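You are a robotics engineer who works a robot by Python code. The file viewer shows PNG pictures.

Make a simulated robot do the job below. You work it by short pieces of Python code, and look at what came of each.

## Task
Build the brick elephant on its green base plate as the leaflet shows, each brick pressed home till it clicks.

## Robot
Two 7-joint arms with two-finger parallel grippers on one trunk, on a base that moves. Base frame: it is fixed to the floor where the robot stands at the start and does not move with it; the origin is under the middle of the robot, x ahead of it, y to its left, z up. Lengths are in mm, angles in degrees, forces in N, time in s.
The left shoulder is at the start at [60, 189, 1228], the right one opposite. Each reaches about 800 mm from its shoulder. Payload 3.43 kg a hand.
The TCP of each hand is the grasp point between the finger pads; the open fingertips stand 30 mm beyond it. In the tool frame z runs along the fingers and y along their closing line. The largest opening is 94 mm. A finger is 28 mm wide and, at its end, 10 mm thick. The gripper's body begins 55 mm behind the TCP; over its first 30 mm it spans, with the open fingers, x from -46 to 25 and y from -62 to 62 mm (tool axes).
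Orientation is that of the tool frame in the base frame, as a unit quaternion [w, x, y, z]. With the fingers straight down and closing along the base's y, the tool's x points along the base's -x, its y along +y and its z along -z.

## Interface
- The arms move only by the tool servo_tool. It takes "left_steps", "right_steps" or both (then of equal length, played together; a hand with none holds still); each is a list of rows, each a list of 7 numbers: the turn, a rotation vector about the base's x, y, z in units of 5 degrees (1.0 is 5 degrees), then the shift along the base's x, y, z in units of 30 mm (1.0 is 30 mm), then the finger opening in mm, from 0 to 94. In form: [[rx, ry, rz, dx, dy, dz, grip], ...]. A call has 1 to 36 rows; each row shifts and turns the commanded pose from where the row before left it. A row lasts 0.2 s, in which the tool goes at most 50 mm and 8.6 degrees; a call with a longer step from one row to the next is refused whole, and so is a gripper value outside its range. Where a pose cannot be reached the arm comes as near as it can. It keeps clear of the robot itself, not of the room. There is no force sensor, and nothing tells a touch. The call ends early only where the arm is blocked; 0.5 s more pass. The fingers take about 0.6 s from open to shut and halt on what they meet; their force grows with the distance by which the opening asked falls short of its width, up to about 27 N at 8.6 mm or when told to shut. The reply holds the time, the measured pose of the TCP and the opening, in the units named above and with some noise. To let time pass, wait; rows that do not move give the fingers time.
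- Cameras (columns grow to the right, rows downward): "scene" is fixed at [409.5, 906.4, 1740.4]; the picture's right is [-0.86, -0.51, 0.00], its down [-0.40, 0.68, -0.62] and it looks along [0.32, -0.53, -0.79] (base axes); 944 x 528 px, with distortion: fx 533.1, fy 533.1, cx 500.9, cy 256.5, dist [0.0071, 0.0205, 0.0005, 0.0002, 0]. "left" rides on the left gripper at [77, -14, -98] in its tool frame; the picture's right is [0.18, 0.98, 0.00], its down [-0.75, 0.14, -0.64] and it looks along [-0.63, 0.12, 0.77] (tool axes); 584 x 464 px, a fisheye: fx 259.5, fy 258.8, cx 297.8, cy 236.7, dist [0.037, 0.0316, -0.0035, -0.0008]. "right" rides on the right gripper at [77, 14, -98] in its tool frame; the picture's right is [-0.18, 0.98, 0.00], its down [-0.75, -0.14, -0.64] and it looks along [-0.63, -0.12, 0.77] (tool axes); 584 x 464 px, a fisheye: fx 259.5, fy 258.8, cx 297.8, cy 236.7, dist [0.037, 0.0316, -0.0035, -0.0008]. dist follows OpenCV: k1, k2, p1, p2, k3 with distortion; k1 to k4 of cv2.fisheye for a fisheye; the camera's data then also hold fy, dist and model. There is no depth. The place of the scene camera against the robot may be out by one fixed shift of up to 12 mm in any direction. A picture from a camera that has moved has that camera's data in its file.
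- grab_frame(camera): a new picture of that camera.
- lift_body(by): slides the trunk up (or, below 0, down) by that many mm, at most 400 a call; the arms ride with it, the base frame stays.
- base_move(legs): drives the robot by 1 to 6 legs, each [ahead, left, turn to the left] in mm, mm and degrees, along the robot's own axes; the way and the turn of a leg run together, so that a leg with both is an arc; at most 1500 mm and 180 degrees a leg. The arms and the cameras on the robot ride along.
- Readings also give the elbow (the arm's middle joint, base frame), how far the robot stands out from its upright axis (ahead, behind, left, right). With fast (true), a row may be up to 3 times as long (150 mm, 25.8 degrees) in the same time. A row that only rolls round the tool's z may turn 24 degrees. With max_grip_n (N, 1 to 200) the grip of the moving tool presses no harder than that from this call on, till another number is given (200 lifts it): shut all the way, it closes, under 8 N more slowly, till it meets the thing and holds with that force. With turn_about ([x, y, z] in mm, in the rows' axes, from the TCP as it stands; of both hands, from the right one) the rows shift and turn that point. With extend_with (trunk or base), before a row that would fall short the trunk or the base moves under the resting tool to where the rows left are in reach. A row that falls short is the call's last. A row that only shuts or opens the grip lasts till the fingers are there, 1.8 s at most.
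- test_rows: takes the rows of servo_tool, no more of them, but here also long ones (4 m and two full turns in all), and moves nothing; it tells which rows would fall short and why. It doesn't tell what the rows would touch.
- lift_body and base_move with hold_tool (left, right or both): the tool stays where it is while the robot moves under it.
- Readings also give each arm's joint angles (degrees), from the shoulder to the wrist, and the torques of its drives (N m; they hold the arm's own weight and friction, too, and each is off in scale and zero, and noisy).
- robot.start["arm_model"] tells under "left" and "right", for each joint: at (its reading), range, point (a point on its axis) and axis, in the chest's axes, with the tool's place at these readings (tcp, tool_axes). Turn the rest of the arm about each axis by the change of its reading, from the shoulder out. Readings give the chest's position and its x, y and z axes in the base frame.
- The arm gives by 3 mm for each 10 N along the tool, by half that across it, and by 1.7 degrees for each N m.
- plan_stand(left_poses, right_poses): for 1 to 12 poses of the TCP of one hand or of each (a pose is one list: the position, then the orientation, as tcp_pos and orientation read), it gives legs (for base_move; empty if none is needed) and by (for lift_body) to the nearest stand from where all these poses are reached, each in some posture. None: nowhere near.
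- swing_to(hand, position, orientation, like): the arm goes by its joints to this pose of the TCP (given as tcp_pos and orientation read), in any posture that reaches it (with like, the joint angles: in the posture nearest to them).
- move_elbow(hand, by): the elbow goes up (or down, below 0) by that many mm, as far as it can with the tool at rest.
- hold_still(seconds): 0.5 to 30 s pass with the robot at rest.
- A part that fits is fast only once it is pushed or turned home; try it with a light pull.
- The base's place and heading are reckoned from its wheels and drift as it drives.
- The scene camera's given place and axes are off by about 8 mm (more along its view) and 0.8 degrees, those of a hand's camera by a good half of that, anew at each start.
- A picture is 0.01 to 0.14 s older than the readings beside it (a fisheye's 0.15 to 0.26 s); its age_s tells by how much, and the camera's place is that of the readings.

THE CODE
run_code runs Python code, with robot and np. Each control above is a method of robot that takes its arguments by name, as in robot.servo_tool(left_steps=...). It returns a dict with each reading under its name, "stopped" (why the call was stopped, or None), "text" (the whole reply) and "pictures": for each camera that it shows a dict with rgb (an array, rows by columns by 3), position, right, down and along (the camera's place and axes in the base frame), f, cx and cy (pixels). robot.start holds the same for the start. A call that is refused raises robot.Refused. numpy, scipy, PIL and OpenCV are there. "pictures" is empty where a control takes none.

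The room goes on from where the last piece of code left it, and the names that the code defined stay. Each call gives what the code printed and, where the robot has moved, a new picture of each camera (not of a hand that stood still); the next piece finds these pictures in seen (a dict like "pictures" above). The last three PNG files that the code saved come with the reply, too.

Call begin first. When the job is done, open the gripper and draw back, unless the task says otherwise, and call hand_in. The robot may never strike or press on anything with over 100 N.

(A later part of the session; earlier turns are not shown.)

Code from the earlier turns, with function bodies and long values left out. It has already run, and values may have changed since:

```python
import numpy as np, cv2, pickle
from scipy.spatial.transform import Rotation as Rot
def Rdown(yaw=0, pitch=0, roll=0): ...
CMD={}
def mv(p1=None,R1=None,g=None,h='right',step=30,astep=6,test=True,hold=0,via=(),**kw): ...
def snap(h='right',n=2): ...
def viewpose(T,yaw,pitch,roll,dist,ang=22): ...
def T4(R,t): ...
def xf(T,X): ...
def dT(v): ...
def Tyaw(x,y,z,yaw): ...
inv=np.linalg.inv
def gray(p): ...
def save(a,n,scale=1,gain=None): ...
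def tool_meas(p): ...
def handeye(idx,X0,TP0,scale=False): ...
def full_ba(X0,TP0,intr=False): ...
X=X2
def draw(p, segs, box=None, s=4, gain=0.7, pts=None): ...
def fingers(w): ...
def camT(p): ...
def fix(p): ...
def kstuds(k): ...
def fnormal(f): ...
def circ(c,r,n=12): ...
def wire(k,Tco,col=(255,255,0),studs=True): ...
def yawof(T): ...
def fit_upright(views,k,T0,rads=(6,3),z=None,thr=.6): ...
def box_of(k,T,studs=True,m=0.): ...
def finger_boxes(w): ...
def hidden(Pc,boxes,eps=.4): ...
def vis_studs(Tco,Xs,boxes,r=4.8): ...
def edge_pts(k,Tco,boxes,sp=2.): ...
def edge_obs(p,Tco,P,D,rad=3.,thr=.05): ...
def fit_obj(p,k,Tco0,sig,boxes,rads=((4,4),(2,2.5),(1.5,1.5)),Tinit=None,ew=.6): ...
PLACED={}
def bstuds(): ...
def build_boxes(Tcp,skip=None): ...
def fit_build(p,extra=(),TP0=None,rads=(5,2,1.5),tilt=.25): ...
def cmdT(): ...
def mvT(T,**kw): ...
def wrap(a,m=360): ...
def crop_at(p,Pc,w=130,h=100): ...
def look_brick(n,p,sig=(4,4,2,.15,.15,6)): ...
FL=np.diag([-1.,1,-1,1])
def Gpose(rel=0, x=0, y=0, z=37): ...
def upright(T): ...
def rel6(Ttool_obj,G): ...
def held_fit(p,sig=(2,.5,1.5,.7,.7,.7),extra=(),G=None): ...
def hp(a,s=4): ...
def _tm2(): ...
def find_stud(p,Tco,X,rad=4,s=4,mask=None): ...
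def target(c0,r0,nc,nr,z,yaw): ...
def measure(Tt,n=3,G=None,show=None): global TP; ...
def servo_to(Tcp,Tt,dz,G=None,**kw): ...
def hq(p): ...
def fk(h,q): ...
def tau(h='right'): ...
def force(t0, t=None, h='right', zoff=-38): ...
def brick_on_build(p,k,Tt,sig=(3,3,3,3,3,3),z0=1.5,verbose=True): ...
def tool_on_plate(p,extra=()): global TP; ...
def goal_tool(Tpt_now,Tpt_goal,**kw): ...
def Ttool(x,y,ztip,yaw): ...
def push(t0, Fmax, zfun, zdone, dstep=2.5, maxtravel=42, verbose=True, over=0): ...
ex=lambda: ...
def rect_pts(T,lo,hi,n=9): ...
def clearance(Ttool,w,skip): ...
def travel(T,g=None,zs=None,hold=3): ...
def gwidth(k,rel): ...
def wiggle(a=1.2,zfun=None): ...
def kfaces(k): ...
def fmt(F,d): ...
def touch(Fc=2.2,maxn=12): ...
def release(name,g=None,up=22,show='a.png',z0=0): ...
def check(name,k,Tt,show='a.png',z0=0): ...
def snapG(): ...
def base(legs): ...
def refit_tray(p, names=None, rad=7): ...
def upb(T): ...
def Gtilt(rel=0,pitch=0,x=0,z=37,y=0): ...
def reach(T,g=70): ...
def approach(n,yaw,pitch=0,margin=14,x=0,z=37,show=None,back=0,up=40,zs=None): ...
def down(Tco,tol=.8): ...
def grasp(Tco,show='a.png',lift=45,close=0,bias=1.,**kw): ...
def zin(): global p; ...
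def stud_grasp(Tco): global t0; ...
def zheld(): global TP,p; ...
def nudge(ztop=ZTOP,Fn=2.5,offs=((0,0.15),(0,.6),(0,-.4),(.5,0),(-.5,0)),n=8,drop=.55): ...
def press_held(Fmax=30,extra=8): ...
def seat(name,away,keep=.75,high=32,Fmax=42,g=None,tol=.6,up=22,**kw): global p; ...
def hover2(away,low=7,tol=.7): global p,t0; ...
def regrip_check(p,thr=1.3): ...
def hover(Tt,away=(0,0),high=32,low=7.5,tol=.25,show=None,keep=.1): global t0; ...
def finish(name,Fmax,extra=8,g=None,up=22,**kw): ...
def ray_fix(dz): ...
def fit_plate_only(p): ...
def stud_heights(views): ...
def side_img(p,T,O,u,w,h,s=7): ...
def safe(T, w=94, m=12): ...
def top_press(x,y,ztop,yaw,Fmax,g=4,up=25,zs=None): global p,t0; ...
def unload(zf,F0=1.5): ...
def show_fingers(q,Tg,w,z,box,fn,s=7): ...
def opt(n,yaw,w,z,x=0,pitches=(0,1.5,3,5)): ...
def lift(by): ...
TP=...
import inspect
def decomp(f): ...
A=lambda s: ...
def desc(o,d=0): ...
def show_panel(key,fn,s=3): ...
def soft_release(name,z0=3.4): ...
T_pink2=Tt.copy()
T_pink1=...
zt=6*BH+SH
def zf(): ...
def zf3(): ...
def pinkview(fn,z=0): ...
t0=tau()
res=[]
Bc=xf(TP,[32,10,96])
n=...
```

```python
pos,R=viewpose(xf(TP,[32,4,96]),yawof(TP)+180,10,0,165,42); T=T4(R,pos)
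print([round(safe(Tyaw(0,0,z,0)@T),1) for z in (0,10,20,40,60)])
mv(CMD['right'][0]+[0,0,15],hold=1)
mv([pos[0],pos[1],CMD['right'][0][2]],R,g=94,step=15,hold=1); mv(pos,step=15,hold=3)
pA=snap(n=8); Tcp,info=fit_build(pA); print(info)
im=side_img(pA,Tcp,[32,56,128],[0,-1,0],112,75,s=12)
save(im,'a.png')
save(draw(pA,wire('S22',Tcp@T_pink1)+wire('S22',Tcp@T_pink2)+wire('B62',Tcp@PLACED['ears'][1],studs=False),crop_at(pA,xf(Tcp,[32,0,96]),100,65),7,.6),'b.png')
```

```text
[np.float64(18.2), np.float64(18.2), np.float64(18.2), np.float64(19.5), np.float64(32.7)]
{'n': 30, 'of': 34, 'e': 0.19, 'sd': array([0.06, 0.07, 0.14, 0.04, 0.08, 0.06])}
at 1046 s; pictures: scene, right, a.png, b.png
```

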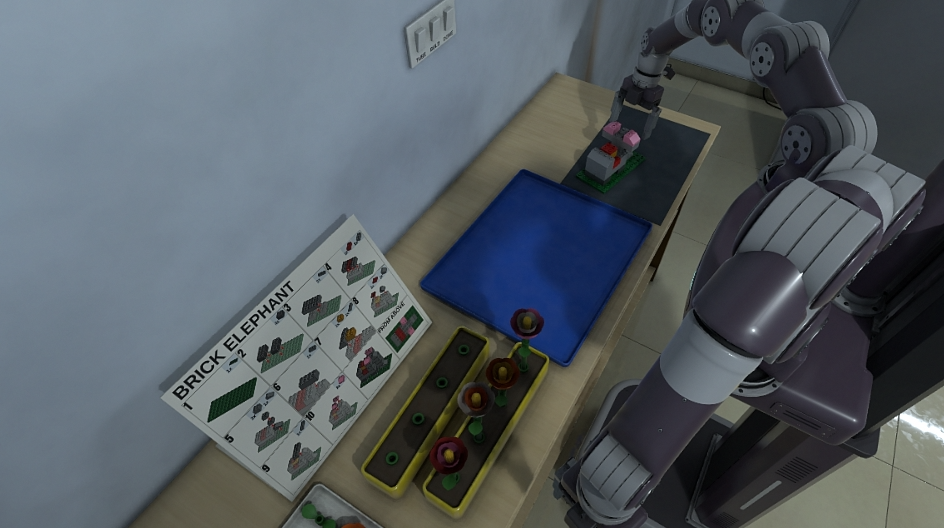

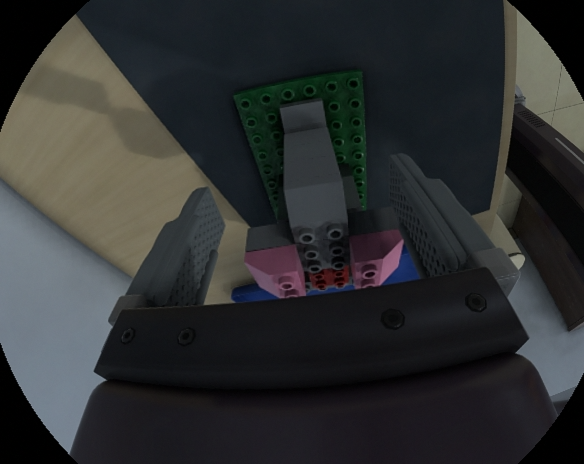

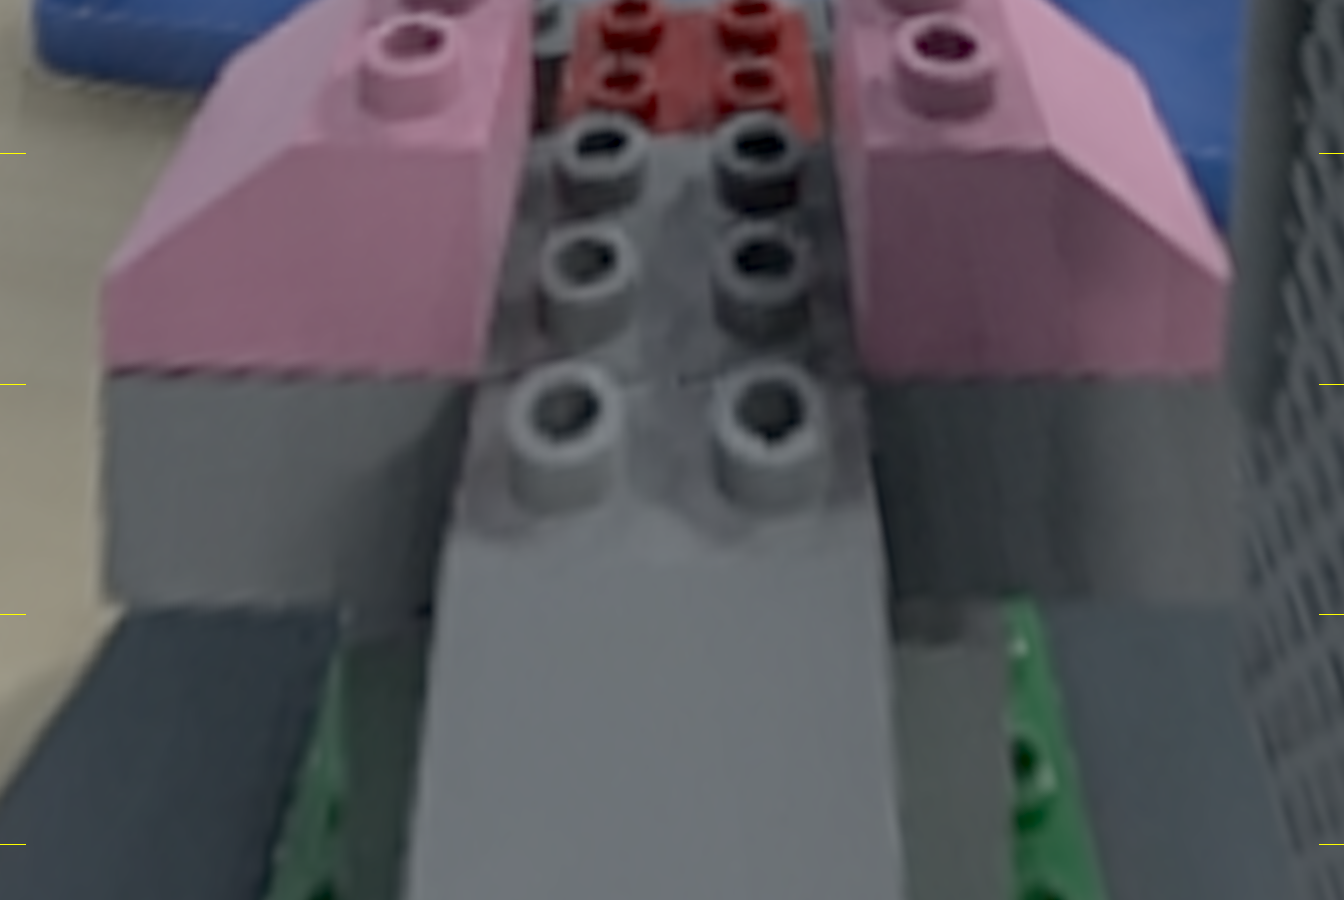

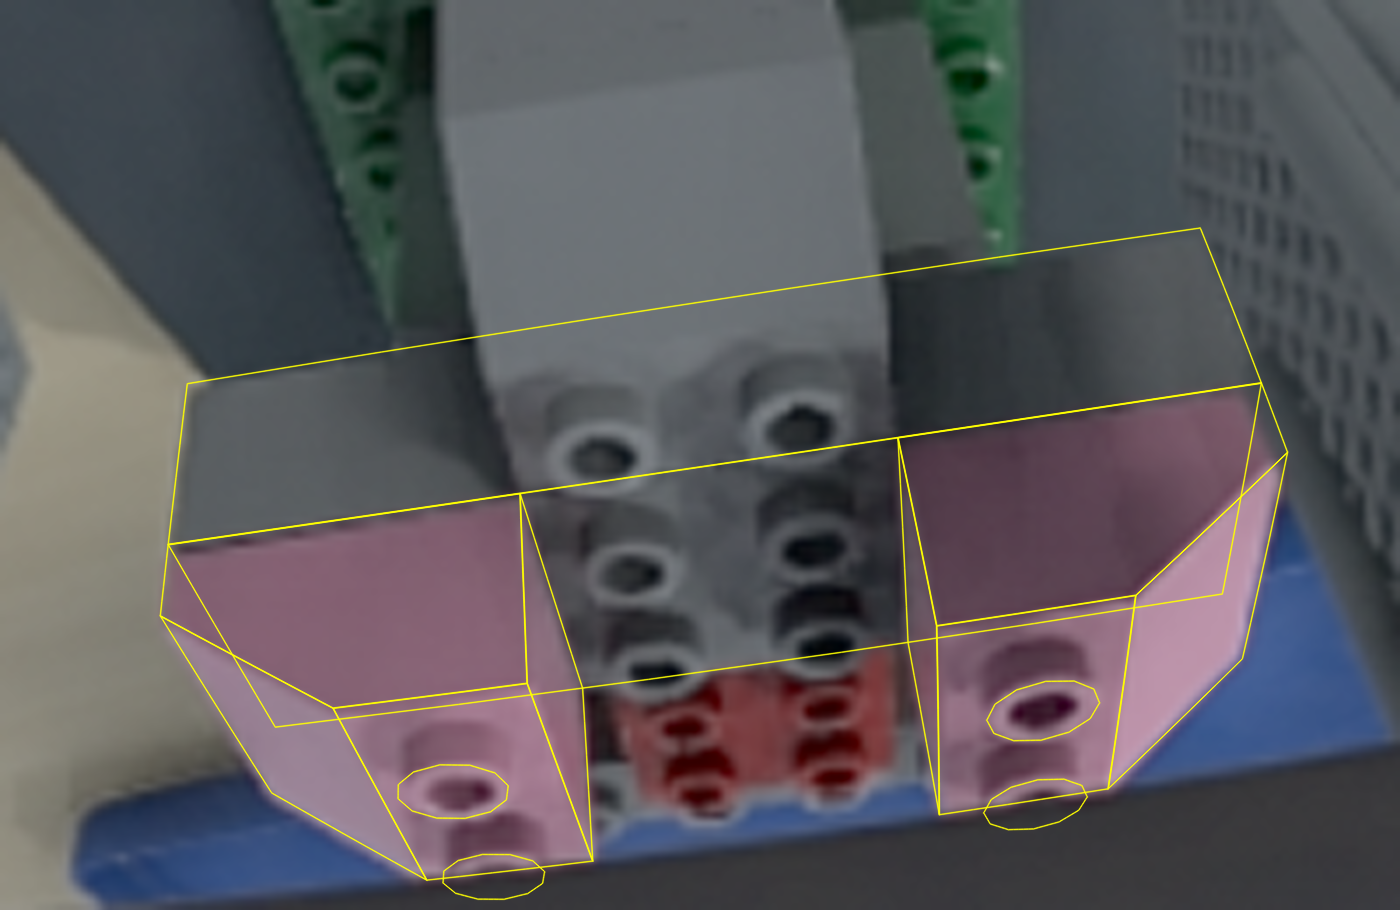

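```python
def press_pinks_start(g,roll=0.0,y=0):
    global t0
    mv([CMD['right'][0][0],CMD['right'][0][1],max(955,CMD['right'][0][2])],step=20,hold=1)
    Rr=dT([0,0,30,0,0,0])@dT([0,0,0,roll,0,0])@dT([0,0,-30,0,0,0])
    travel(TP@Ttool(16,y,zt+16,180)@Rr,g=g,zs=955)
    for h in (8,4.5):
        p=snap(); Tpt,info=tool_on_plate(p)
        goal_tool(Tpt,Ttool(16,y,zt+h-1,180)@Rr,hold=2)
    print('start',zf()); t0=tau()
press_pinks_start(46,roll=-0.2)
c0,done,log=push(t0,34,zf,-9,dstep=2.2)
```

```text
start [-0.78 -0.64  4.81 -0.52 -0.21  0.06 45.6 ]
   travel 2.2 F [ 0.01 -0.05  0.02] z [-0.61  0.13  2.96 -0.5  -0.16  0.06 45.6 ]
   travel 4.4 F [ 0.55  0.48 -1.73] z [-0.56 -0.34  1.43 -0.48 -0.2   0.03 45.3 ]
   travel 6.6 F [-0.58  0.64 -5.44] z [-0.97 -0.53  0.41 -0.28 -0.22  0.05 45.5 ]
   travel 8.8 F [-0.9   0.39 -8.48] z [-1.02 -0.57  0.12  0.09 -0.26  0.01 45.3 ]
   travel 11.0 F [ -1.28  -0.8  -13.  ] z [-1.03 -0.6  -0.01  0.22 -0.24 -0.   45.3 ]
   travel 13.2 F [ -0.83  -0.55 -18.56] z [-1.02 -0.65  0.01  0.27 -0.25  0.   45.3 ]
   travel 15.4 F [ -0.35  -1.31 -21.7 ] z [-1.04 -0.66  0.04  0.29 -0.3   0.   45.3 ]
   travel 17.6 F [ -0.21  -1.44 -24.96] z [-1.04 -0.64 -0.01  0.27 -0.29 -0.01 45.3 ]
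   travel 19.8 F [  0.3   -1.66 -28.99] z [-1.03 -0.63  0.02  0.26 -0.31 -0.02 45.3 ]
   travel 22.0 F [  0.18  -0.36 -33.07] z [-1.11 -0.66 -0.04  0.3  -0.37  0.   45.3 ]
   travel 24.2 F [  0.57  -0.76 -36.98] z [-1.13 -0.66 -0.07  0.3  -0.4  -0.   45.3 ]
at 1056 s; pictures: scene, right, left
```

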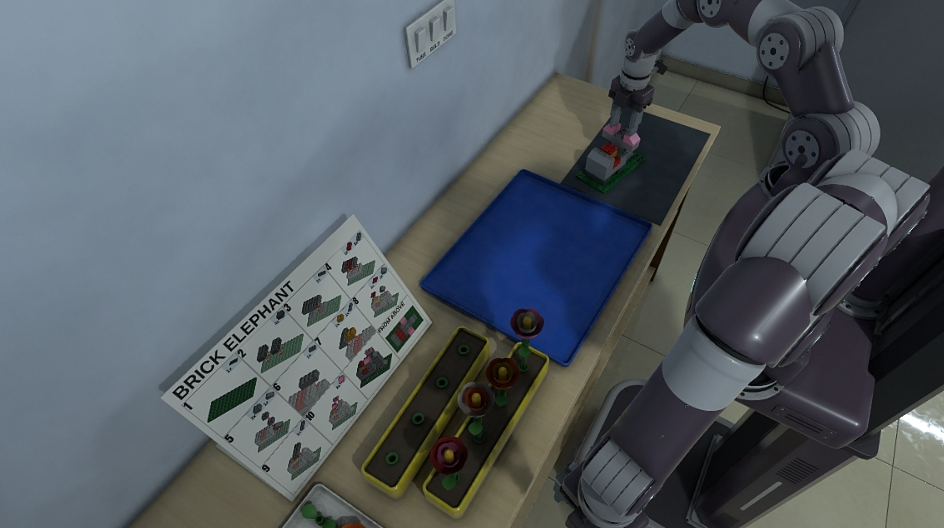

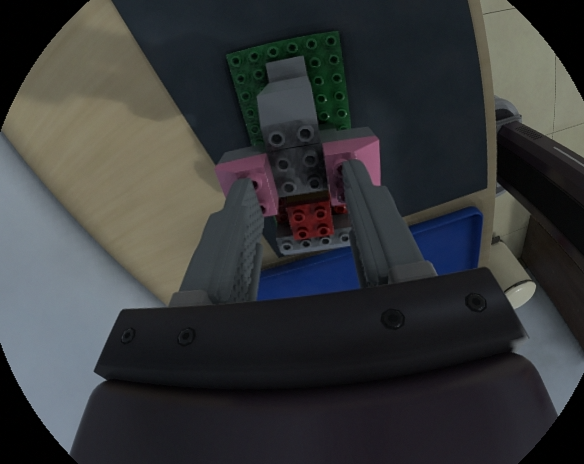

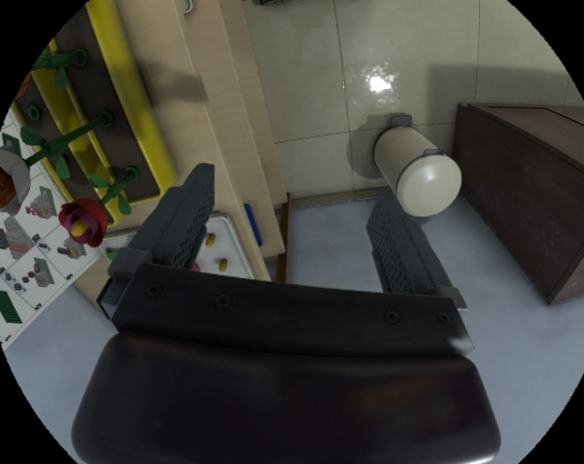

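```python
p=pinkview('b.png',0)
mv(g=49.5,hold=4,test=False); print(force(t0),zf())
c0,done,log=push(t0,44,zf,-9,dstep=2,maxtravel=10)
p=pinkview('a.png',0)
```

```text
[  0.47  -0.82 -36.97] [-1.2  -0.27 -0.22  0.11 -0.53 -0.01 46.2 ]
   travel 2.0 F [ -1.07  -0.5  -40.84] z [-1.21 -0.3  -0.2   0.13 -0.56 -0.01 46.2 ]
   travel 4.0 F [  0.35  -0.06 -44.45] z [-1.24 -0.29 -0.24  0.14 -0.58 -0.01 46.2 ]
at 1058 s; pictures: scene, b.png, a.png
```

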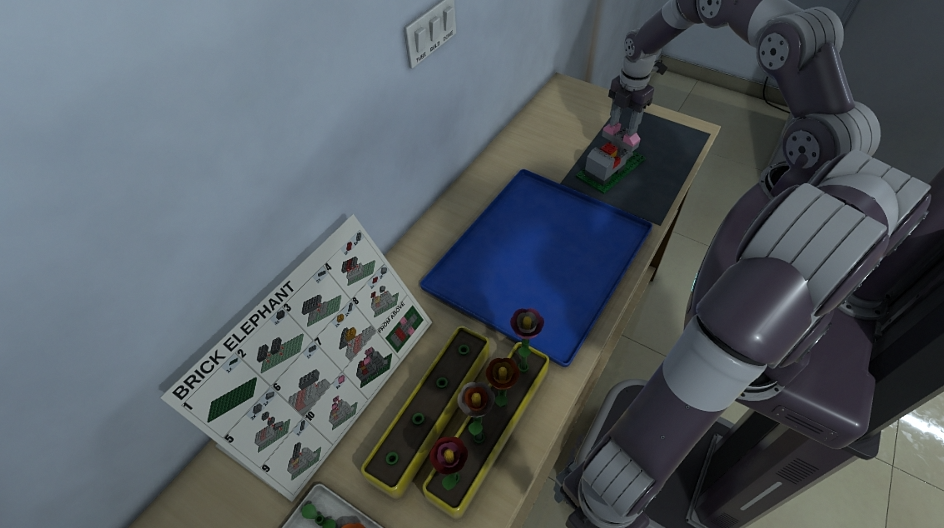

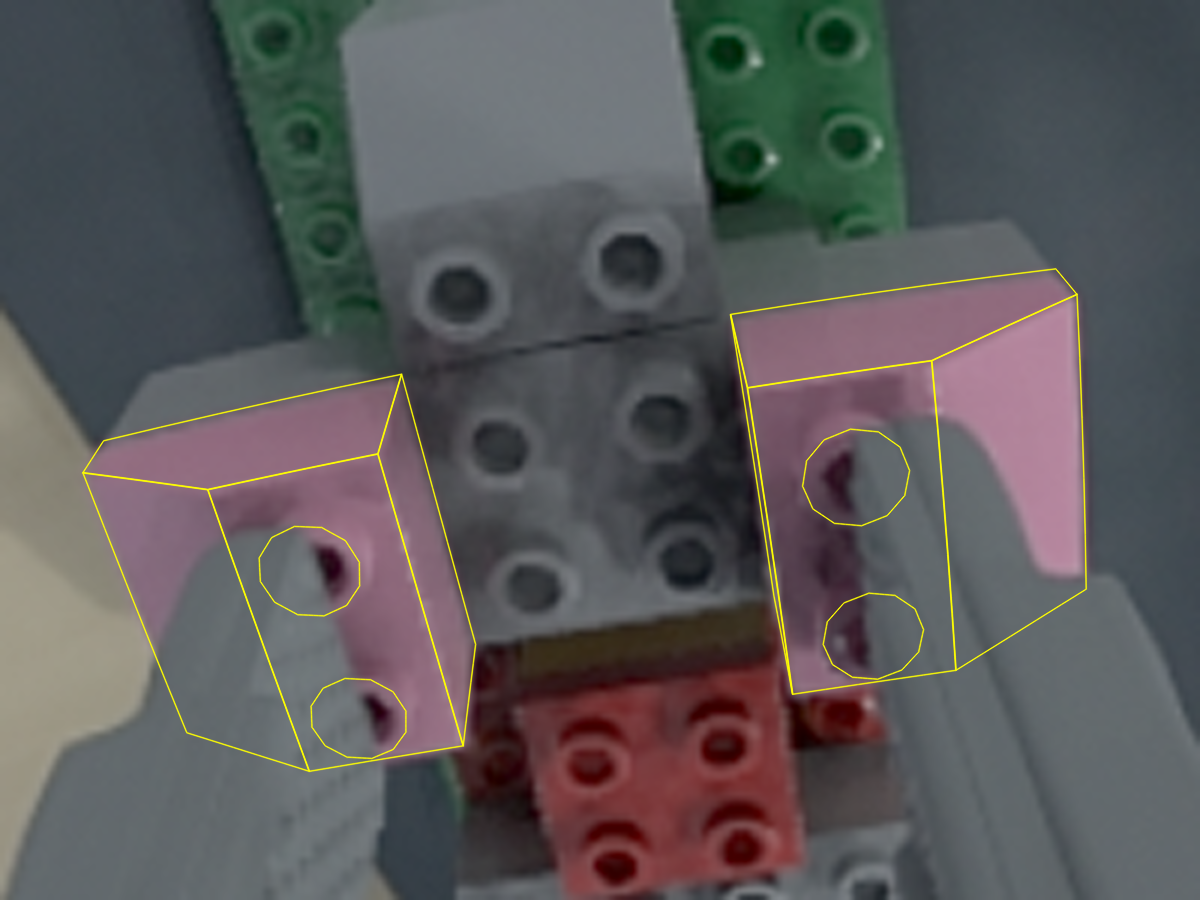

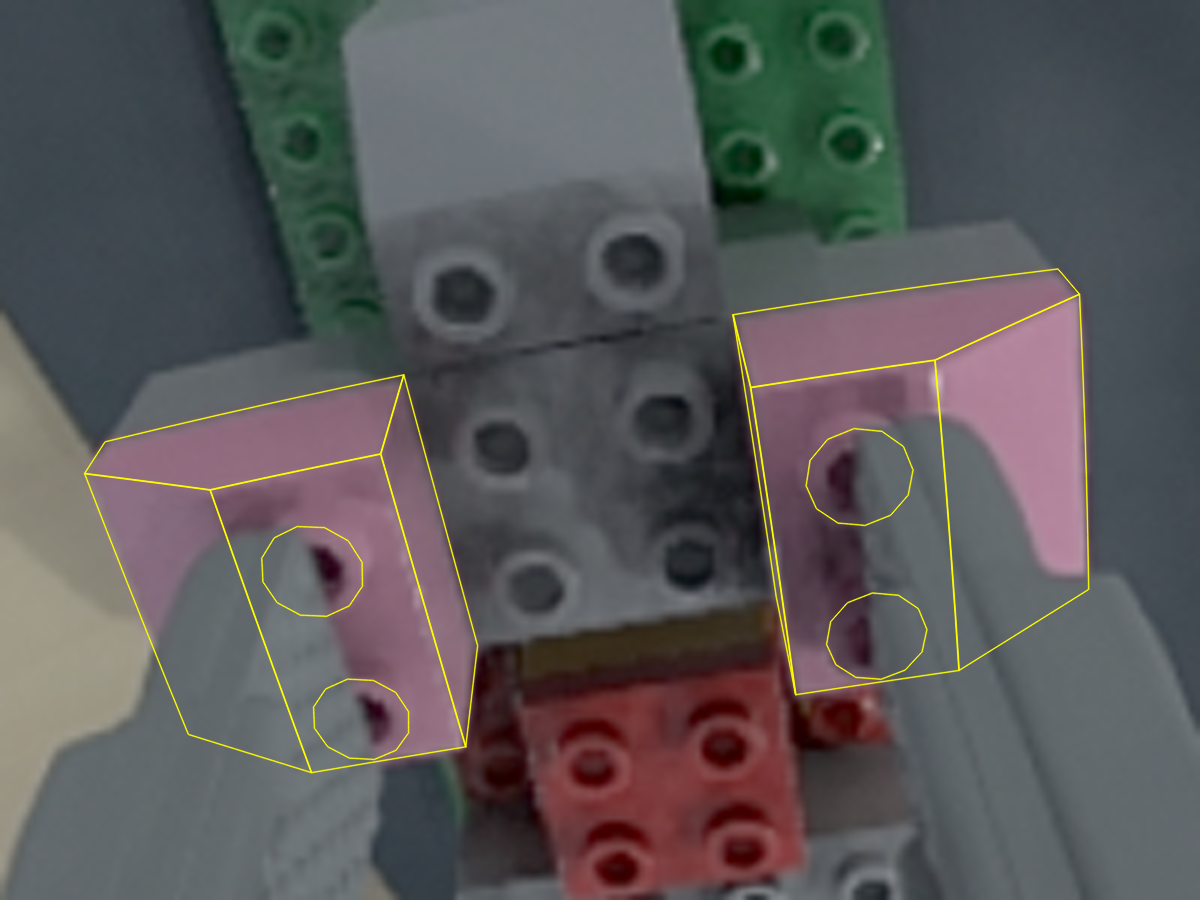

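```python
mv(g=46.4,hold=3,test=False); print(force(t0),zf())
print(unload(zf,2.5)); mv(CMD['right'][0]+[0,0,30],step=10,hold=1)
def seam_view(fn):
    pos,R=viewpose(xf(TP,[32,4,96]),yawof(TP)+180,10,0,165,42)
    mv([CMD['right'][0][0],CMD['right'][0][1],max(955,CMD['right'][0][2])],hold=1)
    mv([pos[0],pos[1],CMD['right'][0][2]],R,g=94,step=15,hold=1); mv(pos,step=15,hold=3)
    p=snap(n=8); Tcp,info=fit_build(p); print(info)
    save(side_img(p,Tcp,[32,56,128],[0,-1,0],112,75,s=12),fn); return p,Tcp
pB,TcpB=seam_view('a.png')
```

```text
[  1.39  -0.02 -45.87] [-1.23 -0.32 -0.28  0.21 -0.57  0.05 46.2 ]
[ 0.16 -0.02 -0.03]
{'n': 31, 'of': 33, 'e': 0.11, 'sd': array([0.06, 0.07, 0.13, 0.04, 0.08, 0.05])}
at 1069 s; pictures: scene, right, left, a.png
```

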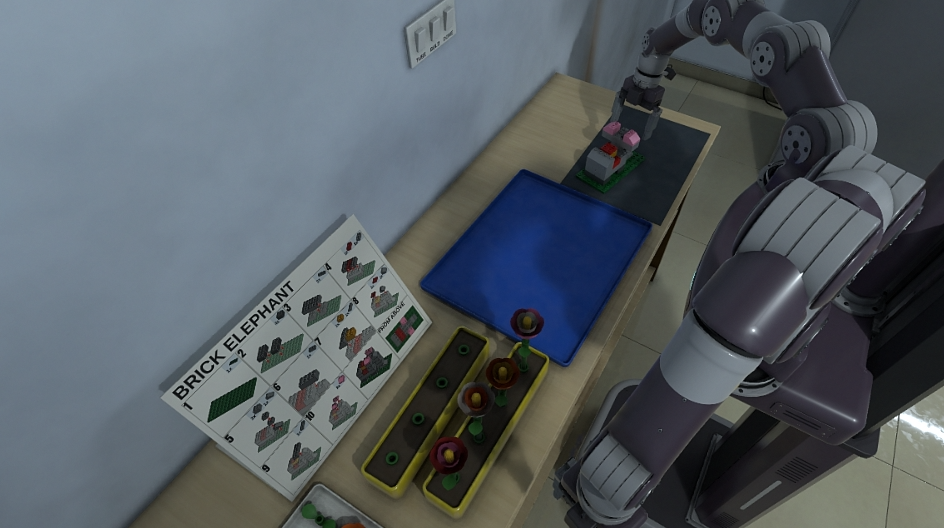

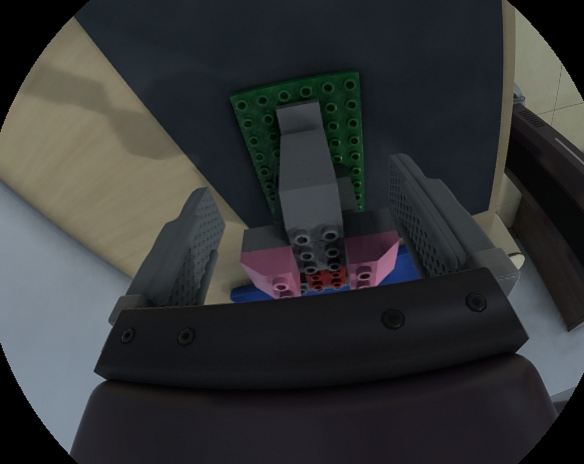

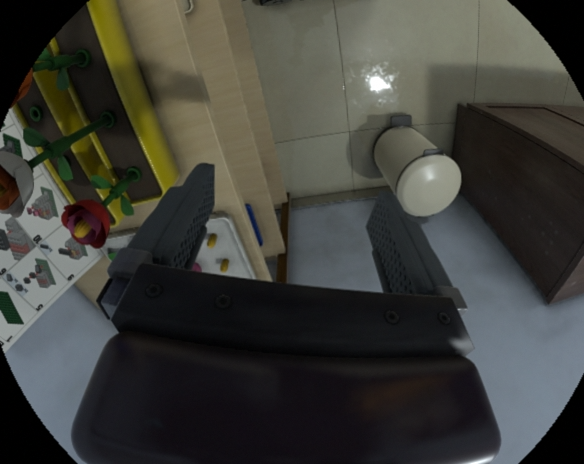

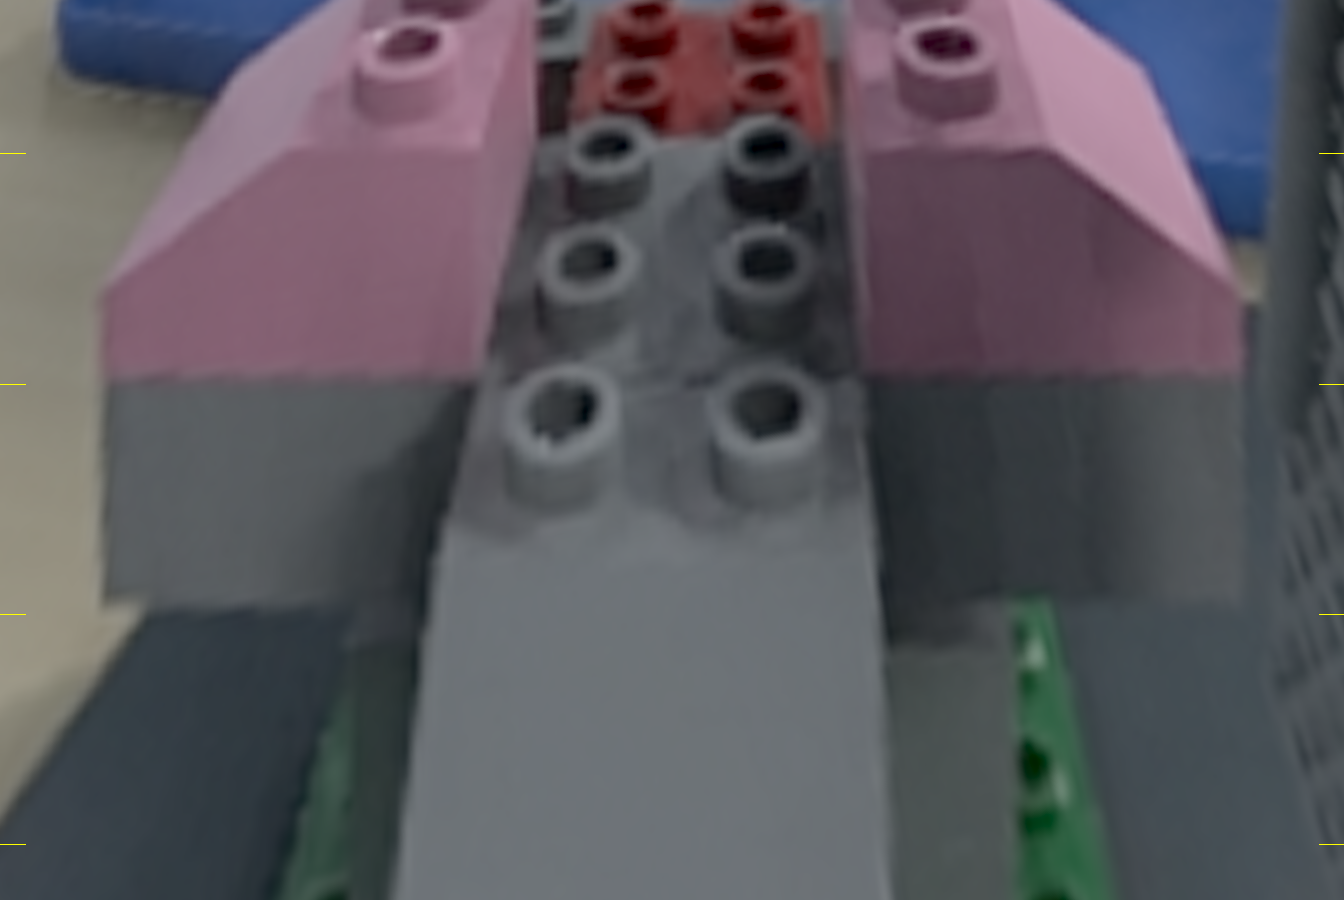

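```python
cands={}
for nm,Pt,dys in (('front',[64,0,55],(180,165,150)),('near',[-5,-30,55],(90,)),('rear',[-80,0,45],(0,15,30,45))):
    res=[]
    for dy in dys:
      for pitch in (10,18,25,32,40,50,60):
        for ang in (22,32):
            for dist in (130,150,170,190,210,230):
                pos,R=viewpose(xf(TP,Pt),yawof(TP)+dy,pitch,0,dist,ang); T=T4(R,pos); s=safe(T)
                if s>20:
                    res.append((np.sin(np.radians(pitch+ang))/dist,dy,pitch,ang,dist,round(float(s),1),T)); break
    res.sort(key=lambda r:-r[0]); n=0; cands[nm]=[]
    for r in res[:45]:
        if reach(r[-1])[0]:
            print(nm,round(r[0]*260,2),r[1:6],np.round(r[-1][:3,3])); n+=1; cands[nm].append(r)
        if n>4: break
```

```text
front 1.33 (180, 18, 32, 150, 27.4) [ 679. -265.  852.]
front 1.23 (150, 32, 32, 190, 29.4) [ 642. -292.  866.]
front 1.17 (165, 18, 32, 170, 23.4) [ 667. -277.  864.]
front 1.16 (180, 10, 32, 150, 20.4) [ 680. -261.  853.]
front 1.15 (150, 25, 32, 190, 26.4) [ 645. -288.  872.]
near 1.18 (90, 40, 32, 210, 31.1) [ 589. -160.  864.]
near 1.11 (90, 32, 32, 210, 27.3) [ 595. -162.  874.]
near 1.04 (90, 25, 32, 210, 23.3) [ 602. -163.  883.]
near 1.0 (90, 40, 22, 230, 34.0) [ 586. -158.  907.]
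near 0.91 (90, 32, 22, 230, 26.1) [ 598. -161.  918.]
rear 1.36 (0, 50, 32, 190, 32.2) [725. -51. 837.]
rear 1.3 (0, 40, 32, 190, 32.1) [724. -55. 848.]
rear 1.3 (0, 50, 22, 190, 29.7) [723. -58. 870.]
rear 1.3 (15, 40, 32, 190, 26.4) [709. -54. 848.]
rear 1.3 (30, 40, 32, 190, 23.6) [693. -57. 848.]
at 1069 s; pictures: scene
```

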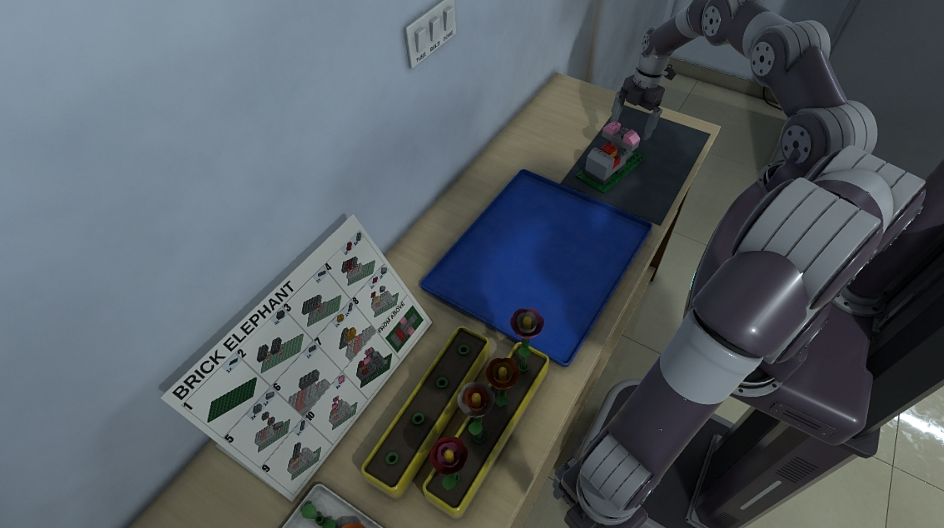

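```python
def path_safe(T0,T1,n=8):
    from scipy.spatial.transform import Slerp
    sl=Slerp([0,1],Rot.from_matrix([T0[:3,:3],T1[:3,:3]]))
    return min(safe(T4(sl(s).as_matrix(),T0[:3,3]*(1-s)+T1[:3,3]*s)) for s in np.linspace(0,1,n))
T=cands['front'][0][-1]
T1=T.copy(); T1[2,3]=CMD['right'][0][2]
print(path_safe(cmdT(),T1),path_safe(T1,T))
assert min(path_safe(cmdT(),T1),path_safe(T1,T))>12
mvT(T1,step=12); mvT(T,step=12,hold=3)
pF=snap(n=8); Tcp,info=fit_build(pF); print(info)
a=side_img(pF,Tcp,[64,30,105],[0,-1,0],60,108,s=9); b=side_img(pF,Tcp,[80,30,30],[0,-1,0],60,40,s=14)
save(a,'a.png'); save(draw(pF,[],crop_at(pF,xf(Tcp,[64,0,45]),95,105),6,.6),'b.png')
```

```text
18.19343255538471 20.740538944097104
{'n': 22, 'of': 22, 'e': 0.12, 'sd': array([0.11, 0.08, 0.15, 0.12, 0.13, 0.07])}
at 1071 s; pictures: scene, right, a.png, b.png
```

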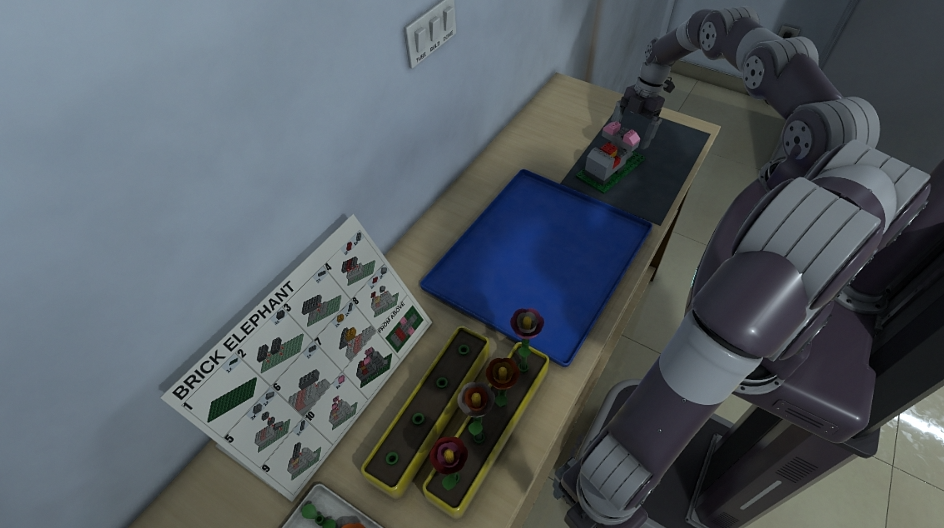

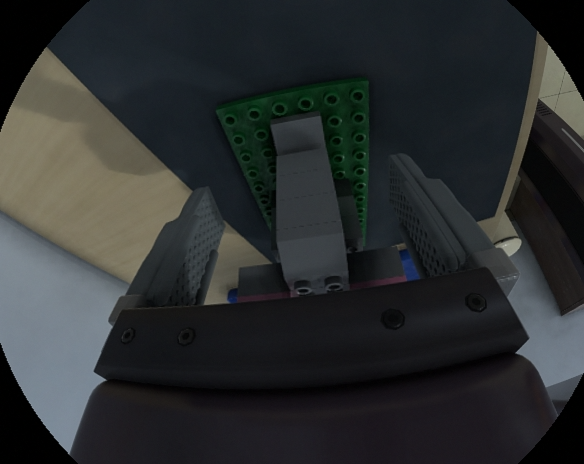

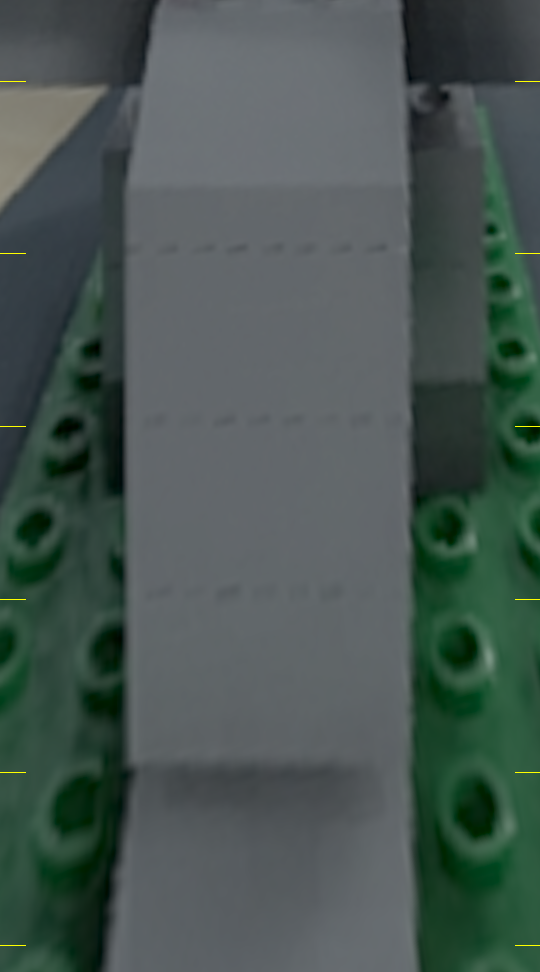

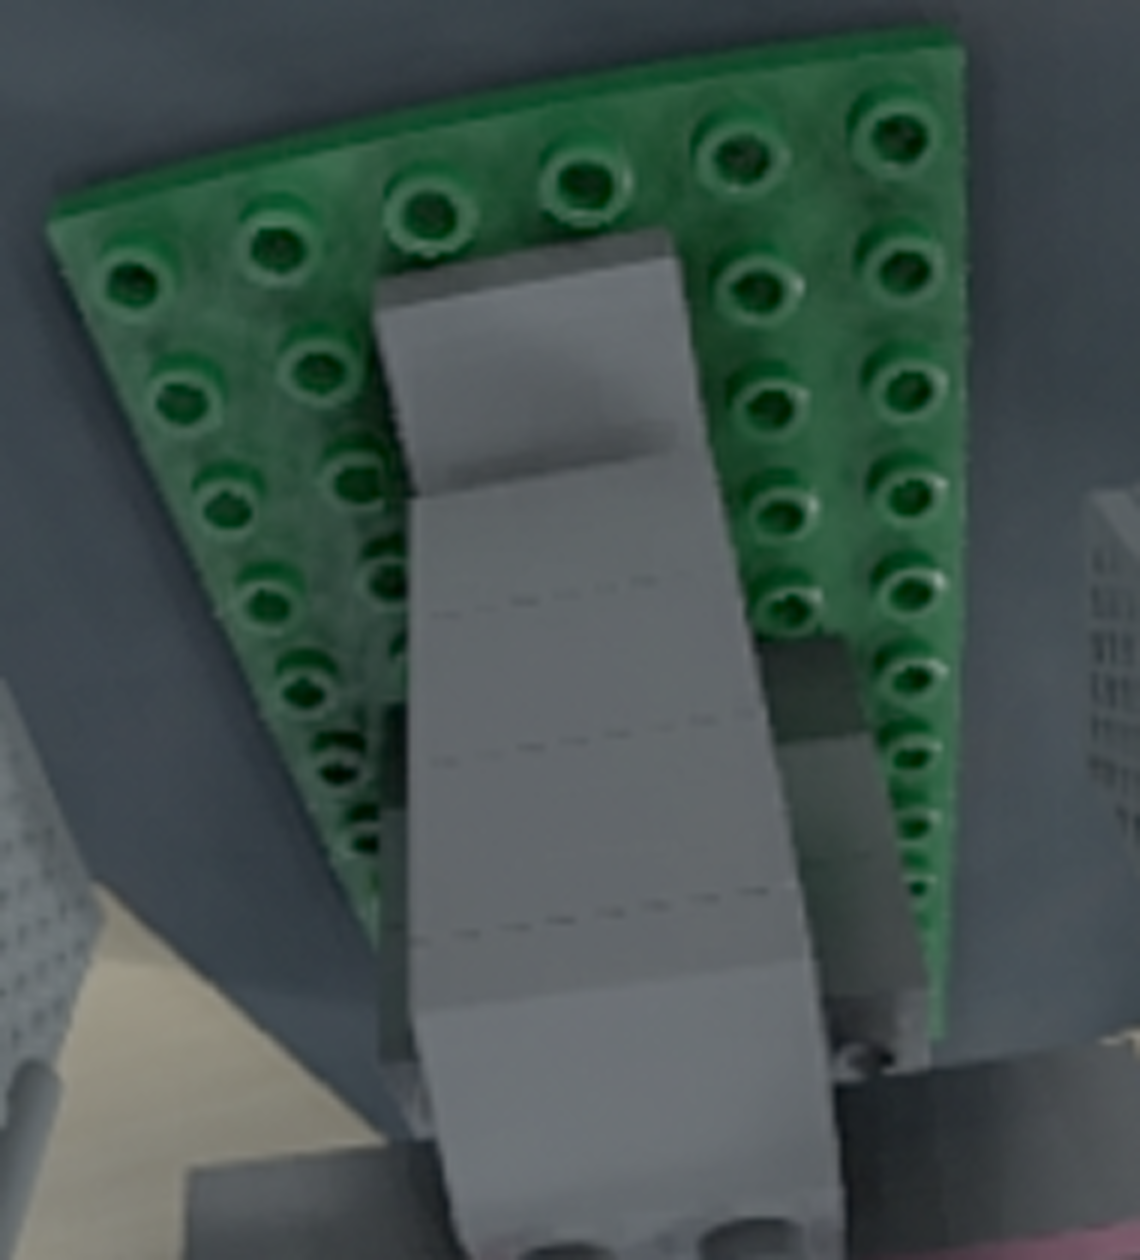

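```python
def goto_view(T,yaw,zs=975):
    c=CMD['right'][0].copy(); T0=cmdT(); Tu=T0.copy(); Tu[2,3]=zs
    assert path_safe(T0,Tu)>12, path_safe(T0,Tu)
    y0=yawof(T0@FL)
    mvT(Tu,step=20)
    mv(None,Rdown(y0,10))
    mv([T[0,3],T[1,3],zs],Rdown(yaw,10),astep=7)
    T1=T.copy(); T1[2,3]=zs
    assert min(path_safe(cmdT(),T1),path_safe(T1,T))>12
    mvT(T1); mvT(T,step=15,hold=3)
r=cands['near'][0]; goto_view(r[-1],yawof(TP)+r[1])
pN=snap(n=8); Tcp,info=fit_build(pN); print(info); TcpN=Tcp
a=side_img(pN,Tcp,[-100,-32,128],[1,0,0],200,135,s=7)
save(a,'a.png')
```

```text
Traceback (most recent call last):
  File "code124", line 12, in <module>
    r=cands['near'][0]; goto_view(r[-1],yawof(TP)+r[1])
                        ~~~~~~~~~^^^^^^^^^^^^^^^^^^^^^^
  File "code124", line 6, in goto_view
    mvT(Tu,step=20)
    ~~~^^^^^^^^^^^^
RuntimeError: right hand would fall short: row 4, 5, 6 (row 4: joint 6 at its end (1 is at the shoulder); short by 16.0 mm and 0.0 degrees; another posture of the arm reaches the last pose; with extend_with the robot looks for a place from which the rows are in reach)
at 1071 s; pictures: scene
```

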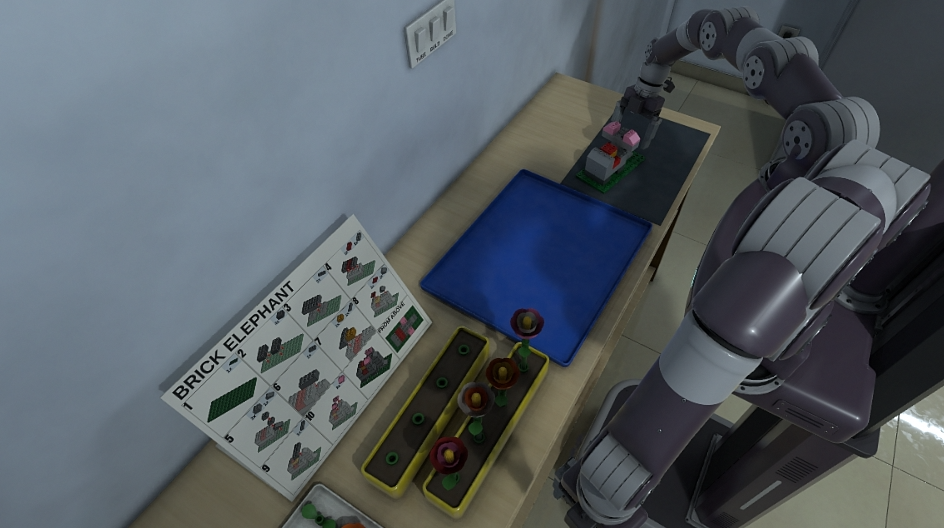

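```python
def go(T,**kw):
    s=path_safe(cmdT(),T); assert s>12,s
    mvT(T,**kw)
c=CMD['right'][0].copy(); y0=yawof(TP)+180
go(T4(Rdown(y0,18),[c[0],c[1],895]),step=15)
go(T4(Rdown(y0,0),[c[0]-5,c[1]+10,960]),step=15)
r=cands['near'][0]; T=r[-1]; y1=yawof(TP)+r[1]
go(T4(Rdown(y1,0),[T[0,3],T[1,3],960]),astep=7)
go(T4(Rdown(y1,20),[T[0,3],T[1,3],920]),step=15)
go(T,step=15,hold=3)
pN=snap(n=8); Tcp,info=fit_build(pN); print(info); TcpN=Tcp
a=side_img(pN,Tcp,[-100,-32,128],[1,0,0],200,135,s=7)
save(a,'a.png')
```

```text
{'n': 19, 'of': 20, 'e': 0.12, 'sd': array([0.08, 0.17, 0.18, 0.22, 0.1 , 0.15])}
at 1081 s; pictures: scene, right, a.png
```

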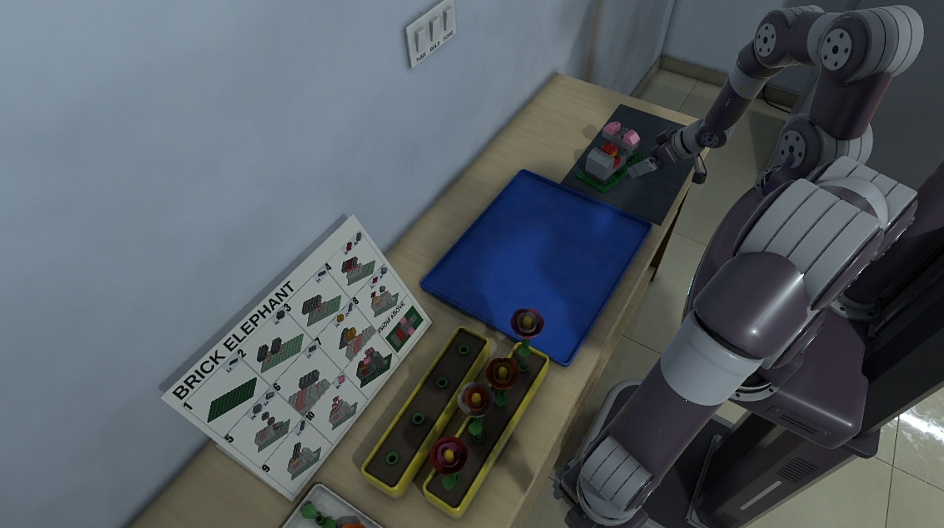

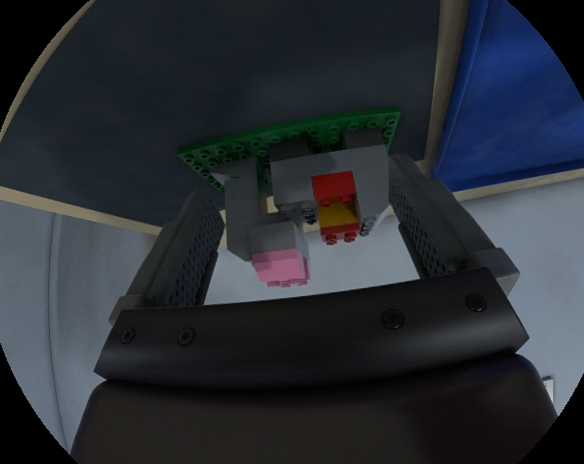

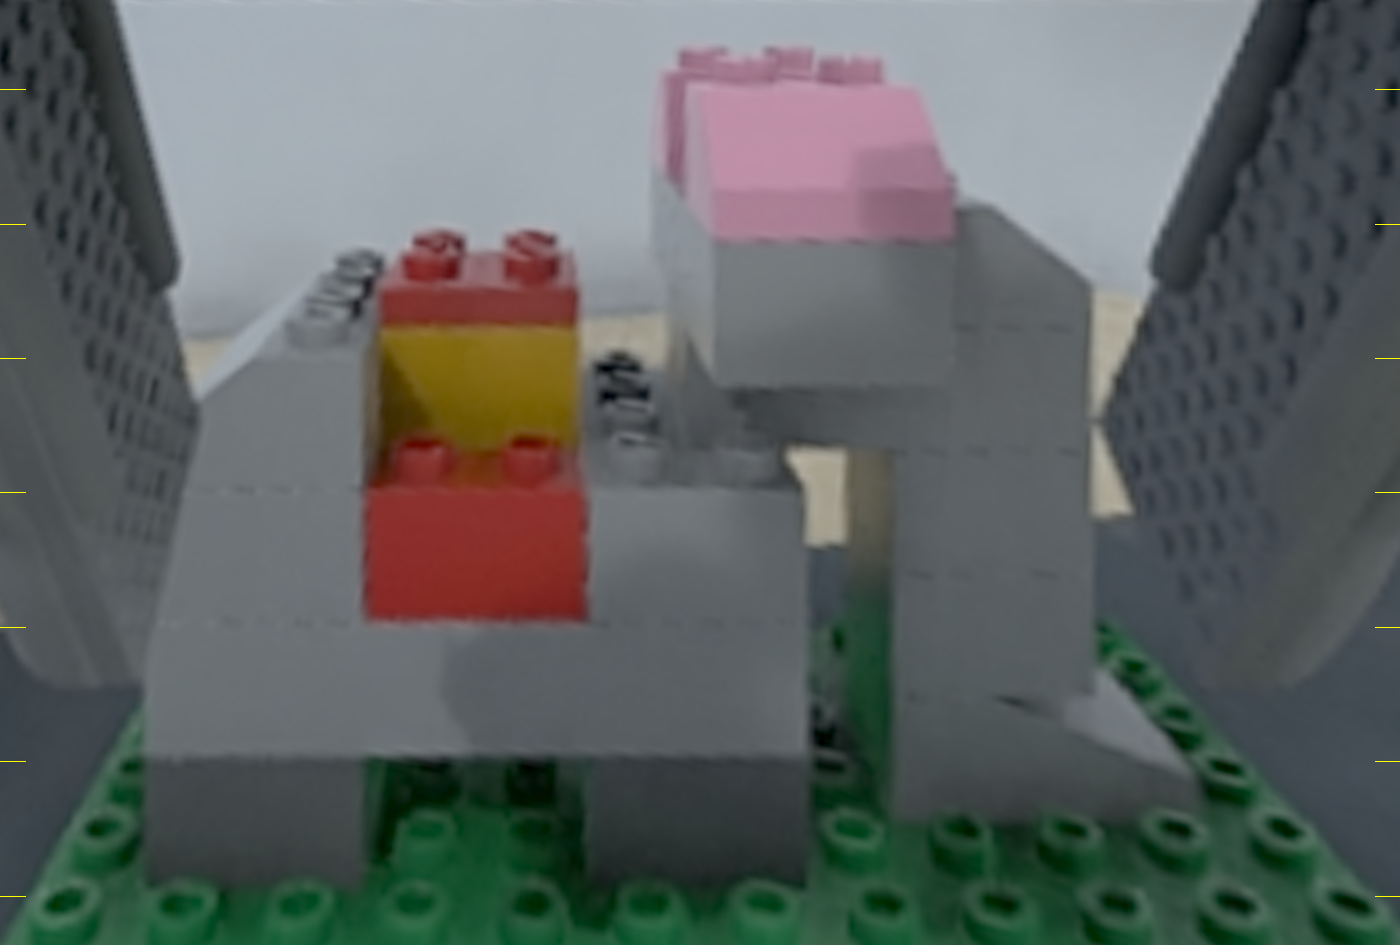

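```python
go(T4(Rdown(y1,20),[T[0,3],T[1,3],920]),step=15)
go(T4(Rdown(y1,0),[T[0,3],T[1,3],960]),step=15)
y2=yawof(TP)+10
pos,R=viewpose(xf(TP,[-80,0,60]),y2,40,0,195,28); T=T4(R,pos); print(pos,safe(T))
go(T4(Rdown((y1+y2)/2,0),[650,-70,960]),astep=7)
go(T4(Rdown(y2,15),[pos[0],pos[1],940]),astep=7)
go(T,step=15,hold=3)
pR=snap(n=8); Tcp,info=fit_build(pR); print(info); TcpR=Tcp
a=side_img(pR,Tcp,[-80,56,135],[0,-1,0],112,145,s=8)
save(a,'a.png'); save(side_img(pR,Tcp,[0,56,128],[0,-1,0],112,60,s=10),'b.png')
```

```text
[713.95 -54.04 877.32] 30.489667092783986
{'n': 9, 'of': 9, 'e': 0.09, 'sd': array([0.32, 0.31, 0.38, 0.18, 0.22, 0.22])}
at 1090 s; pictures: scene, right, a.png, b.png
```

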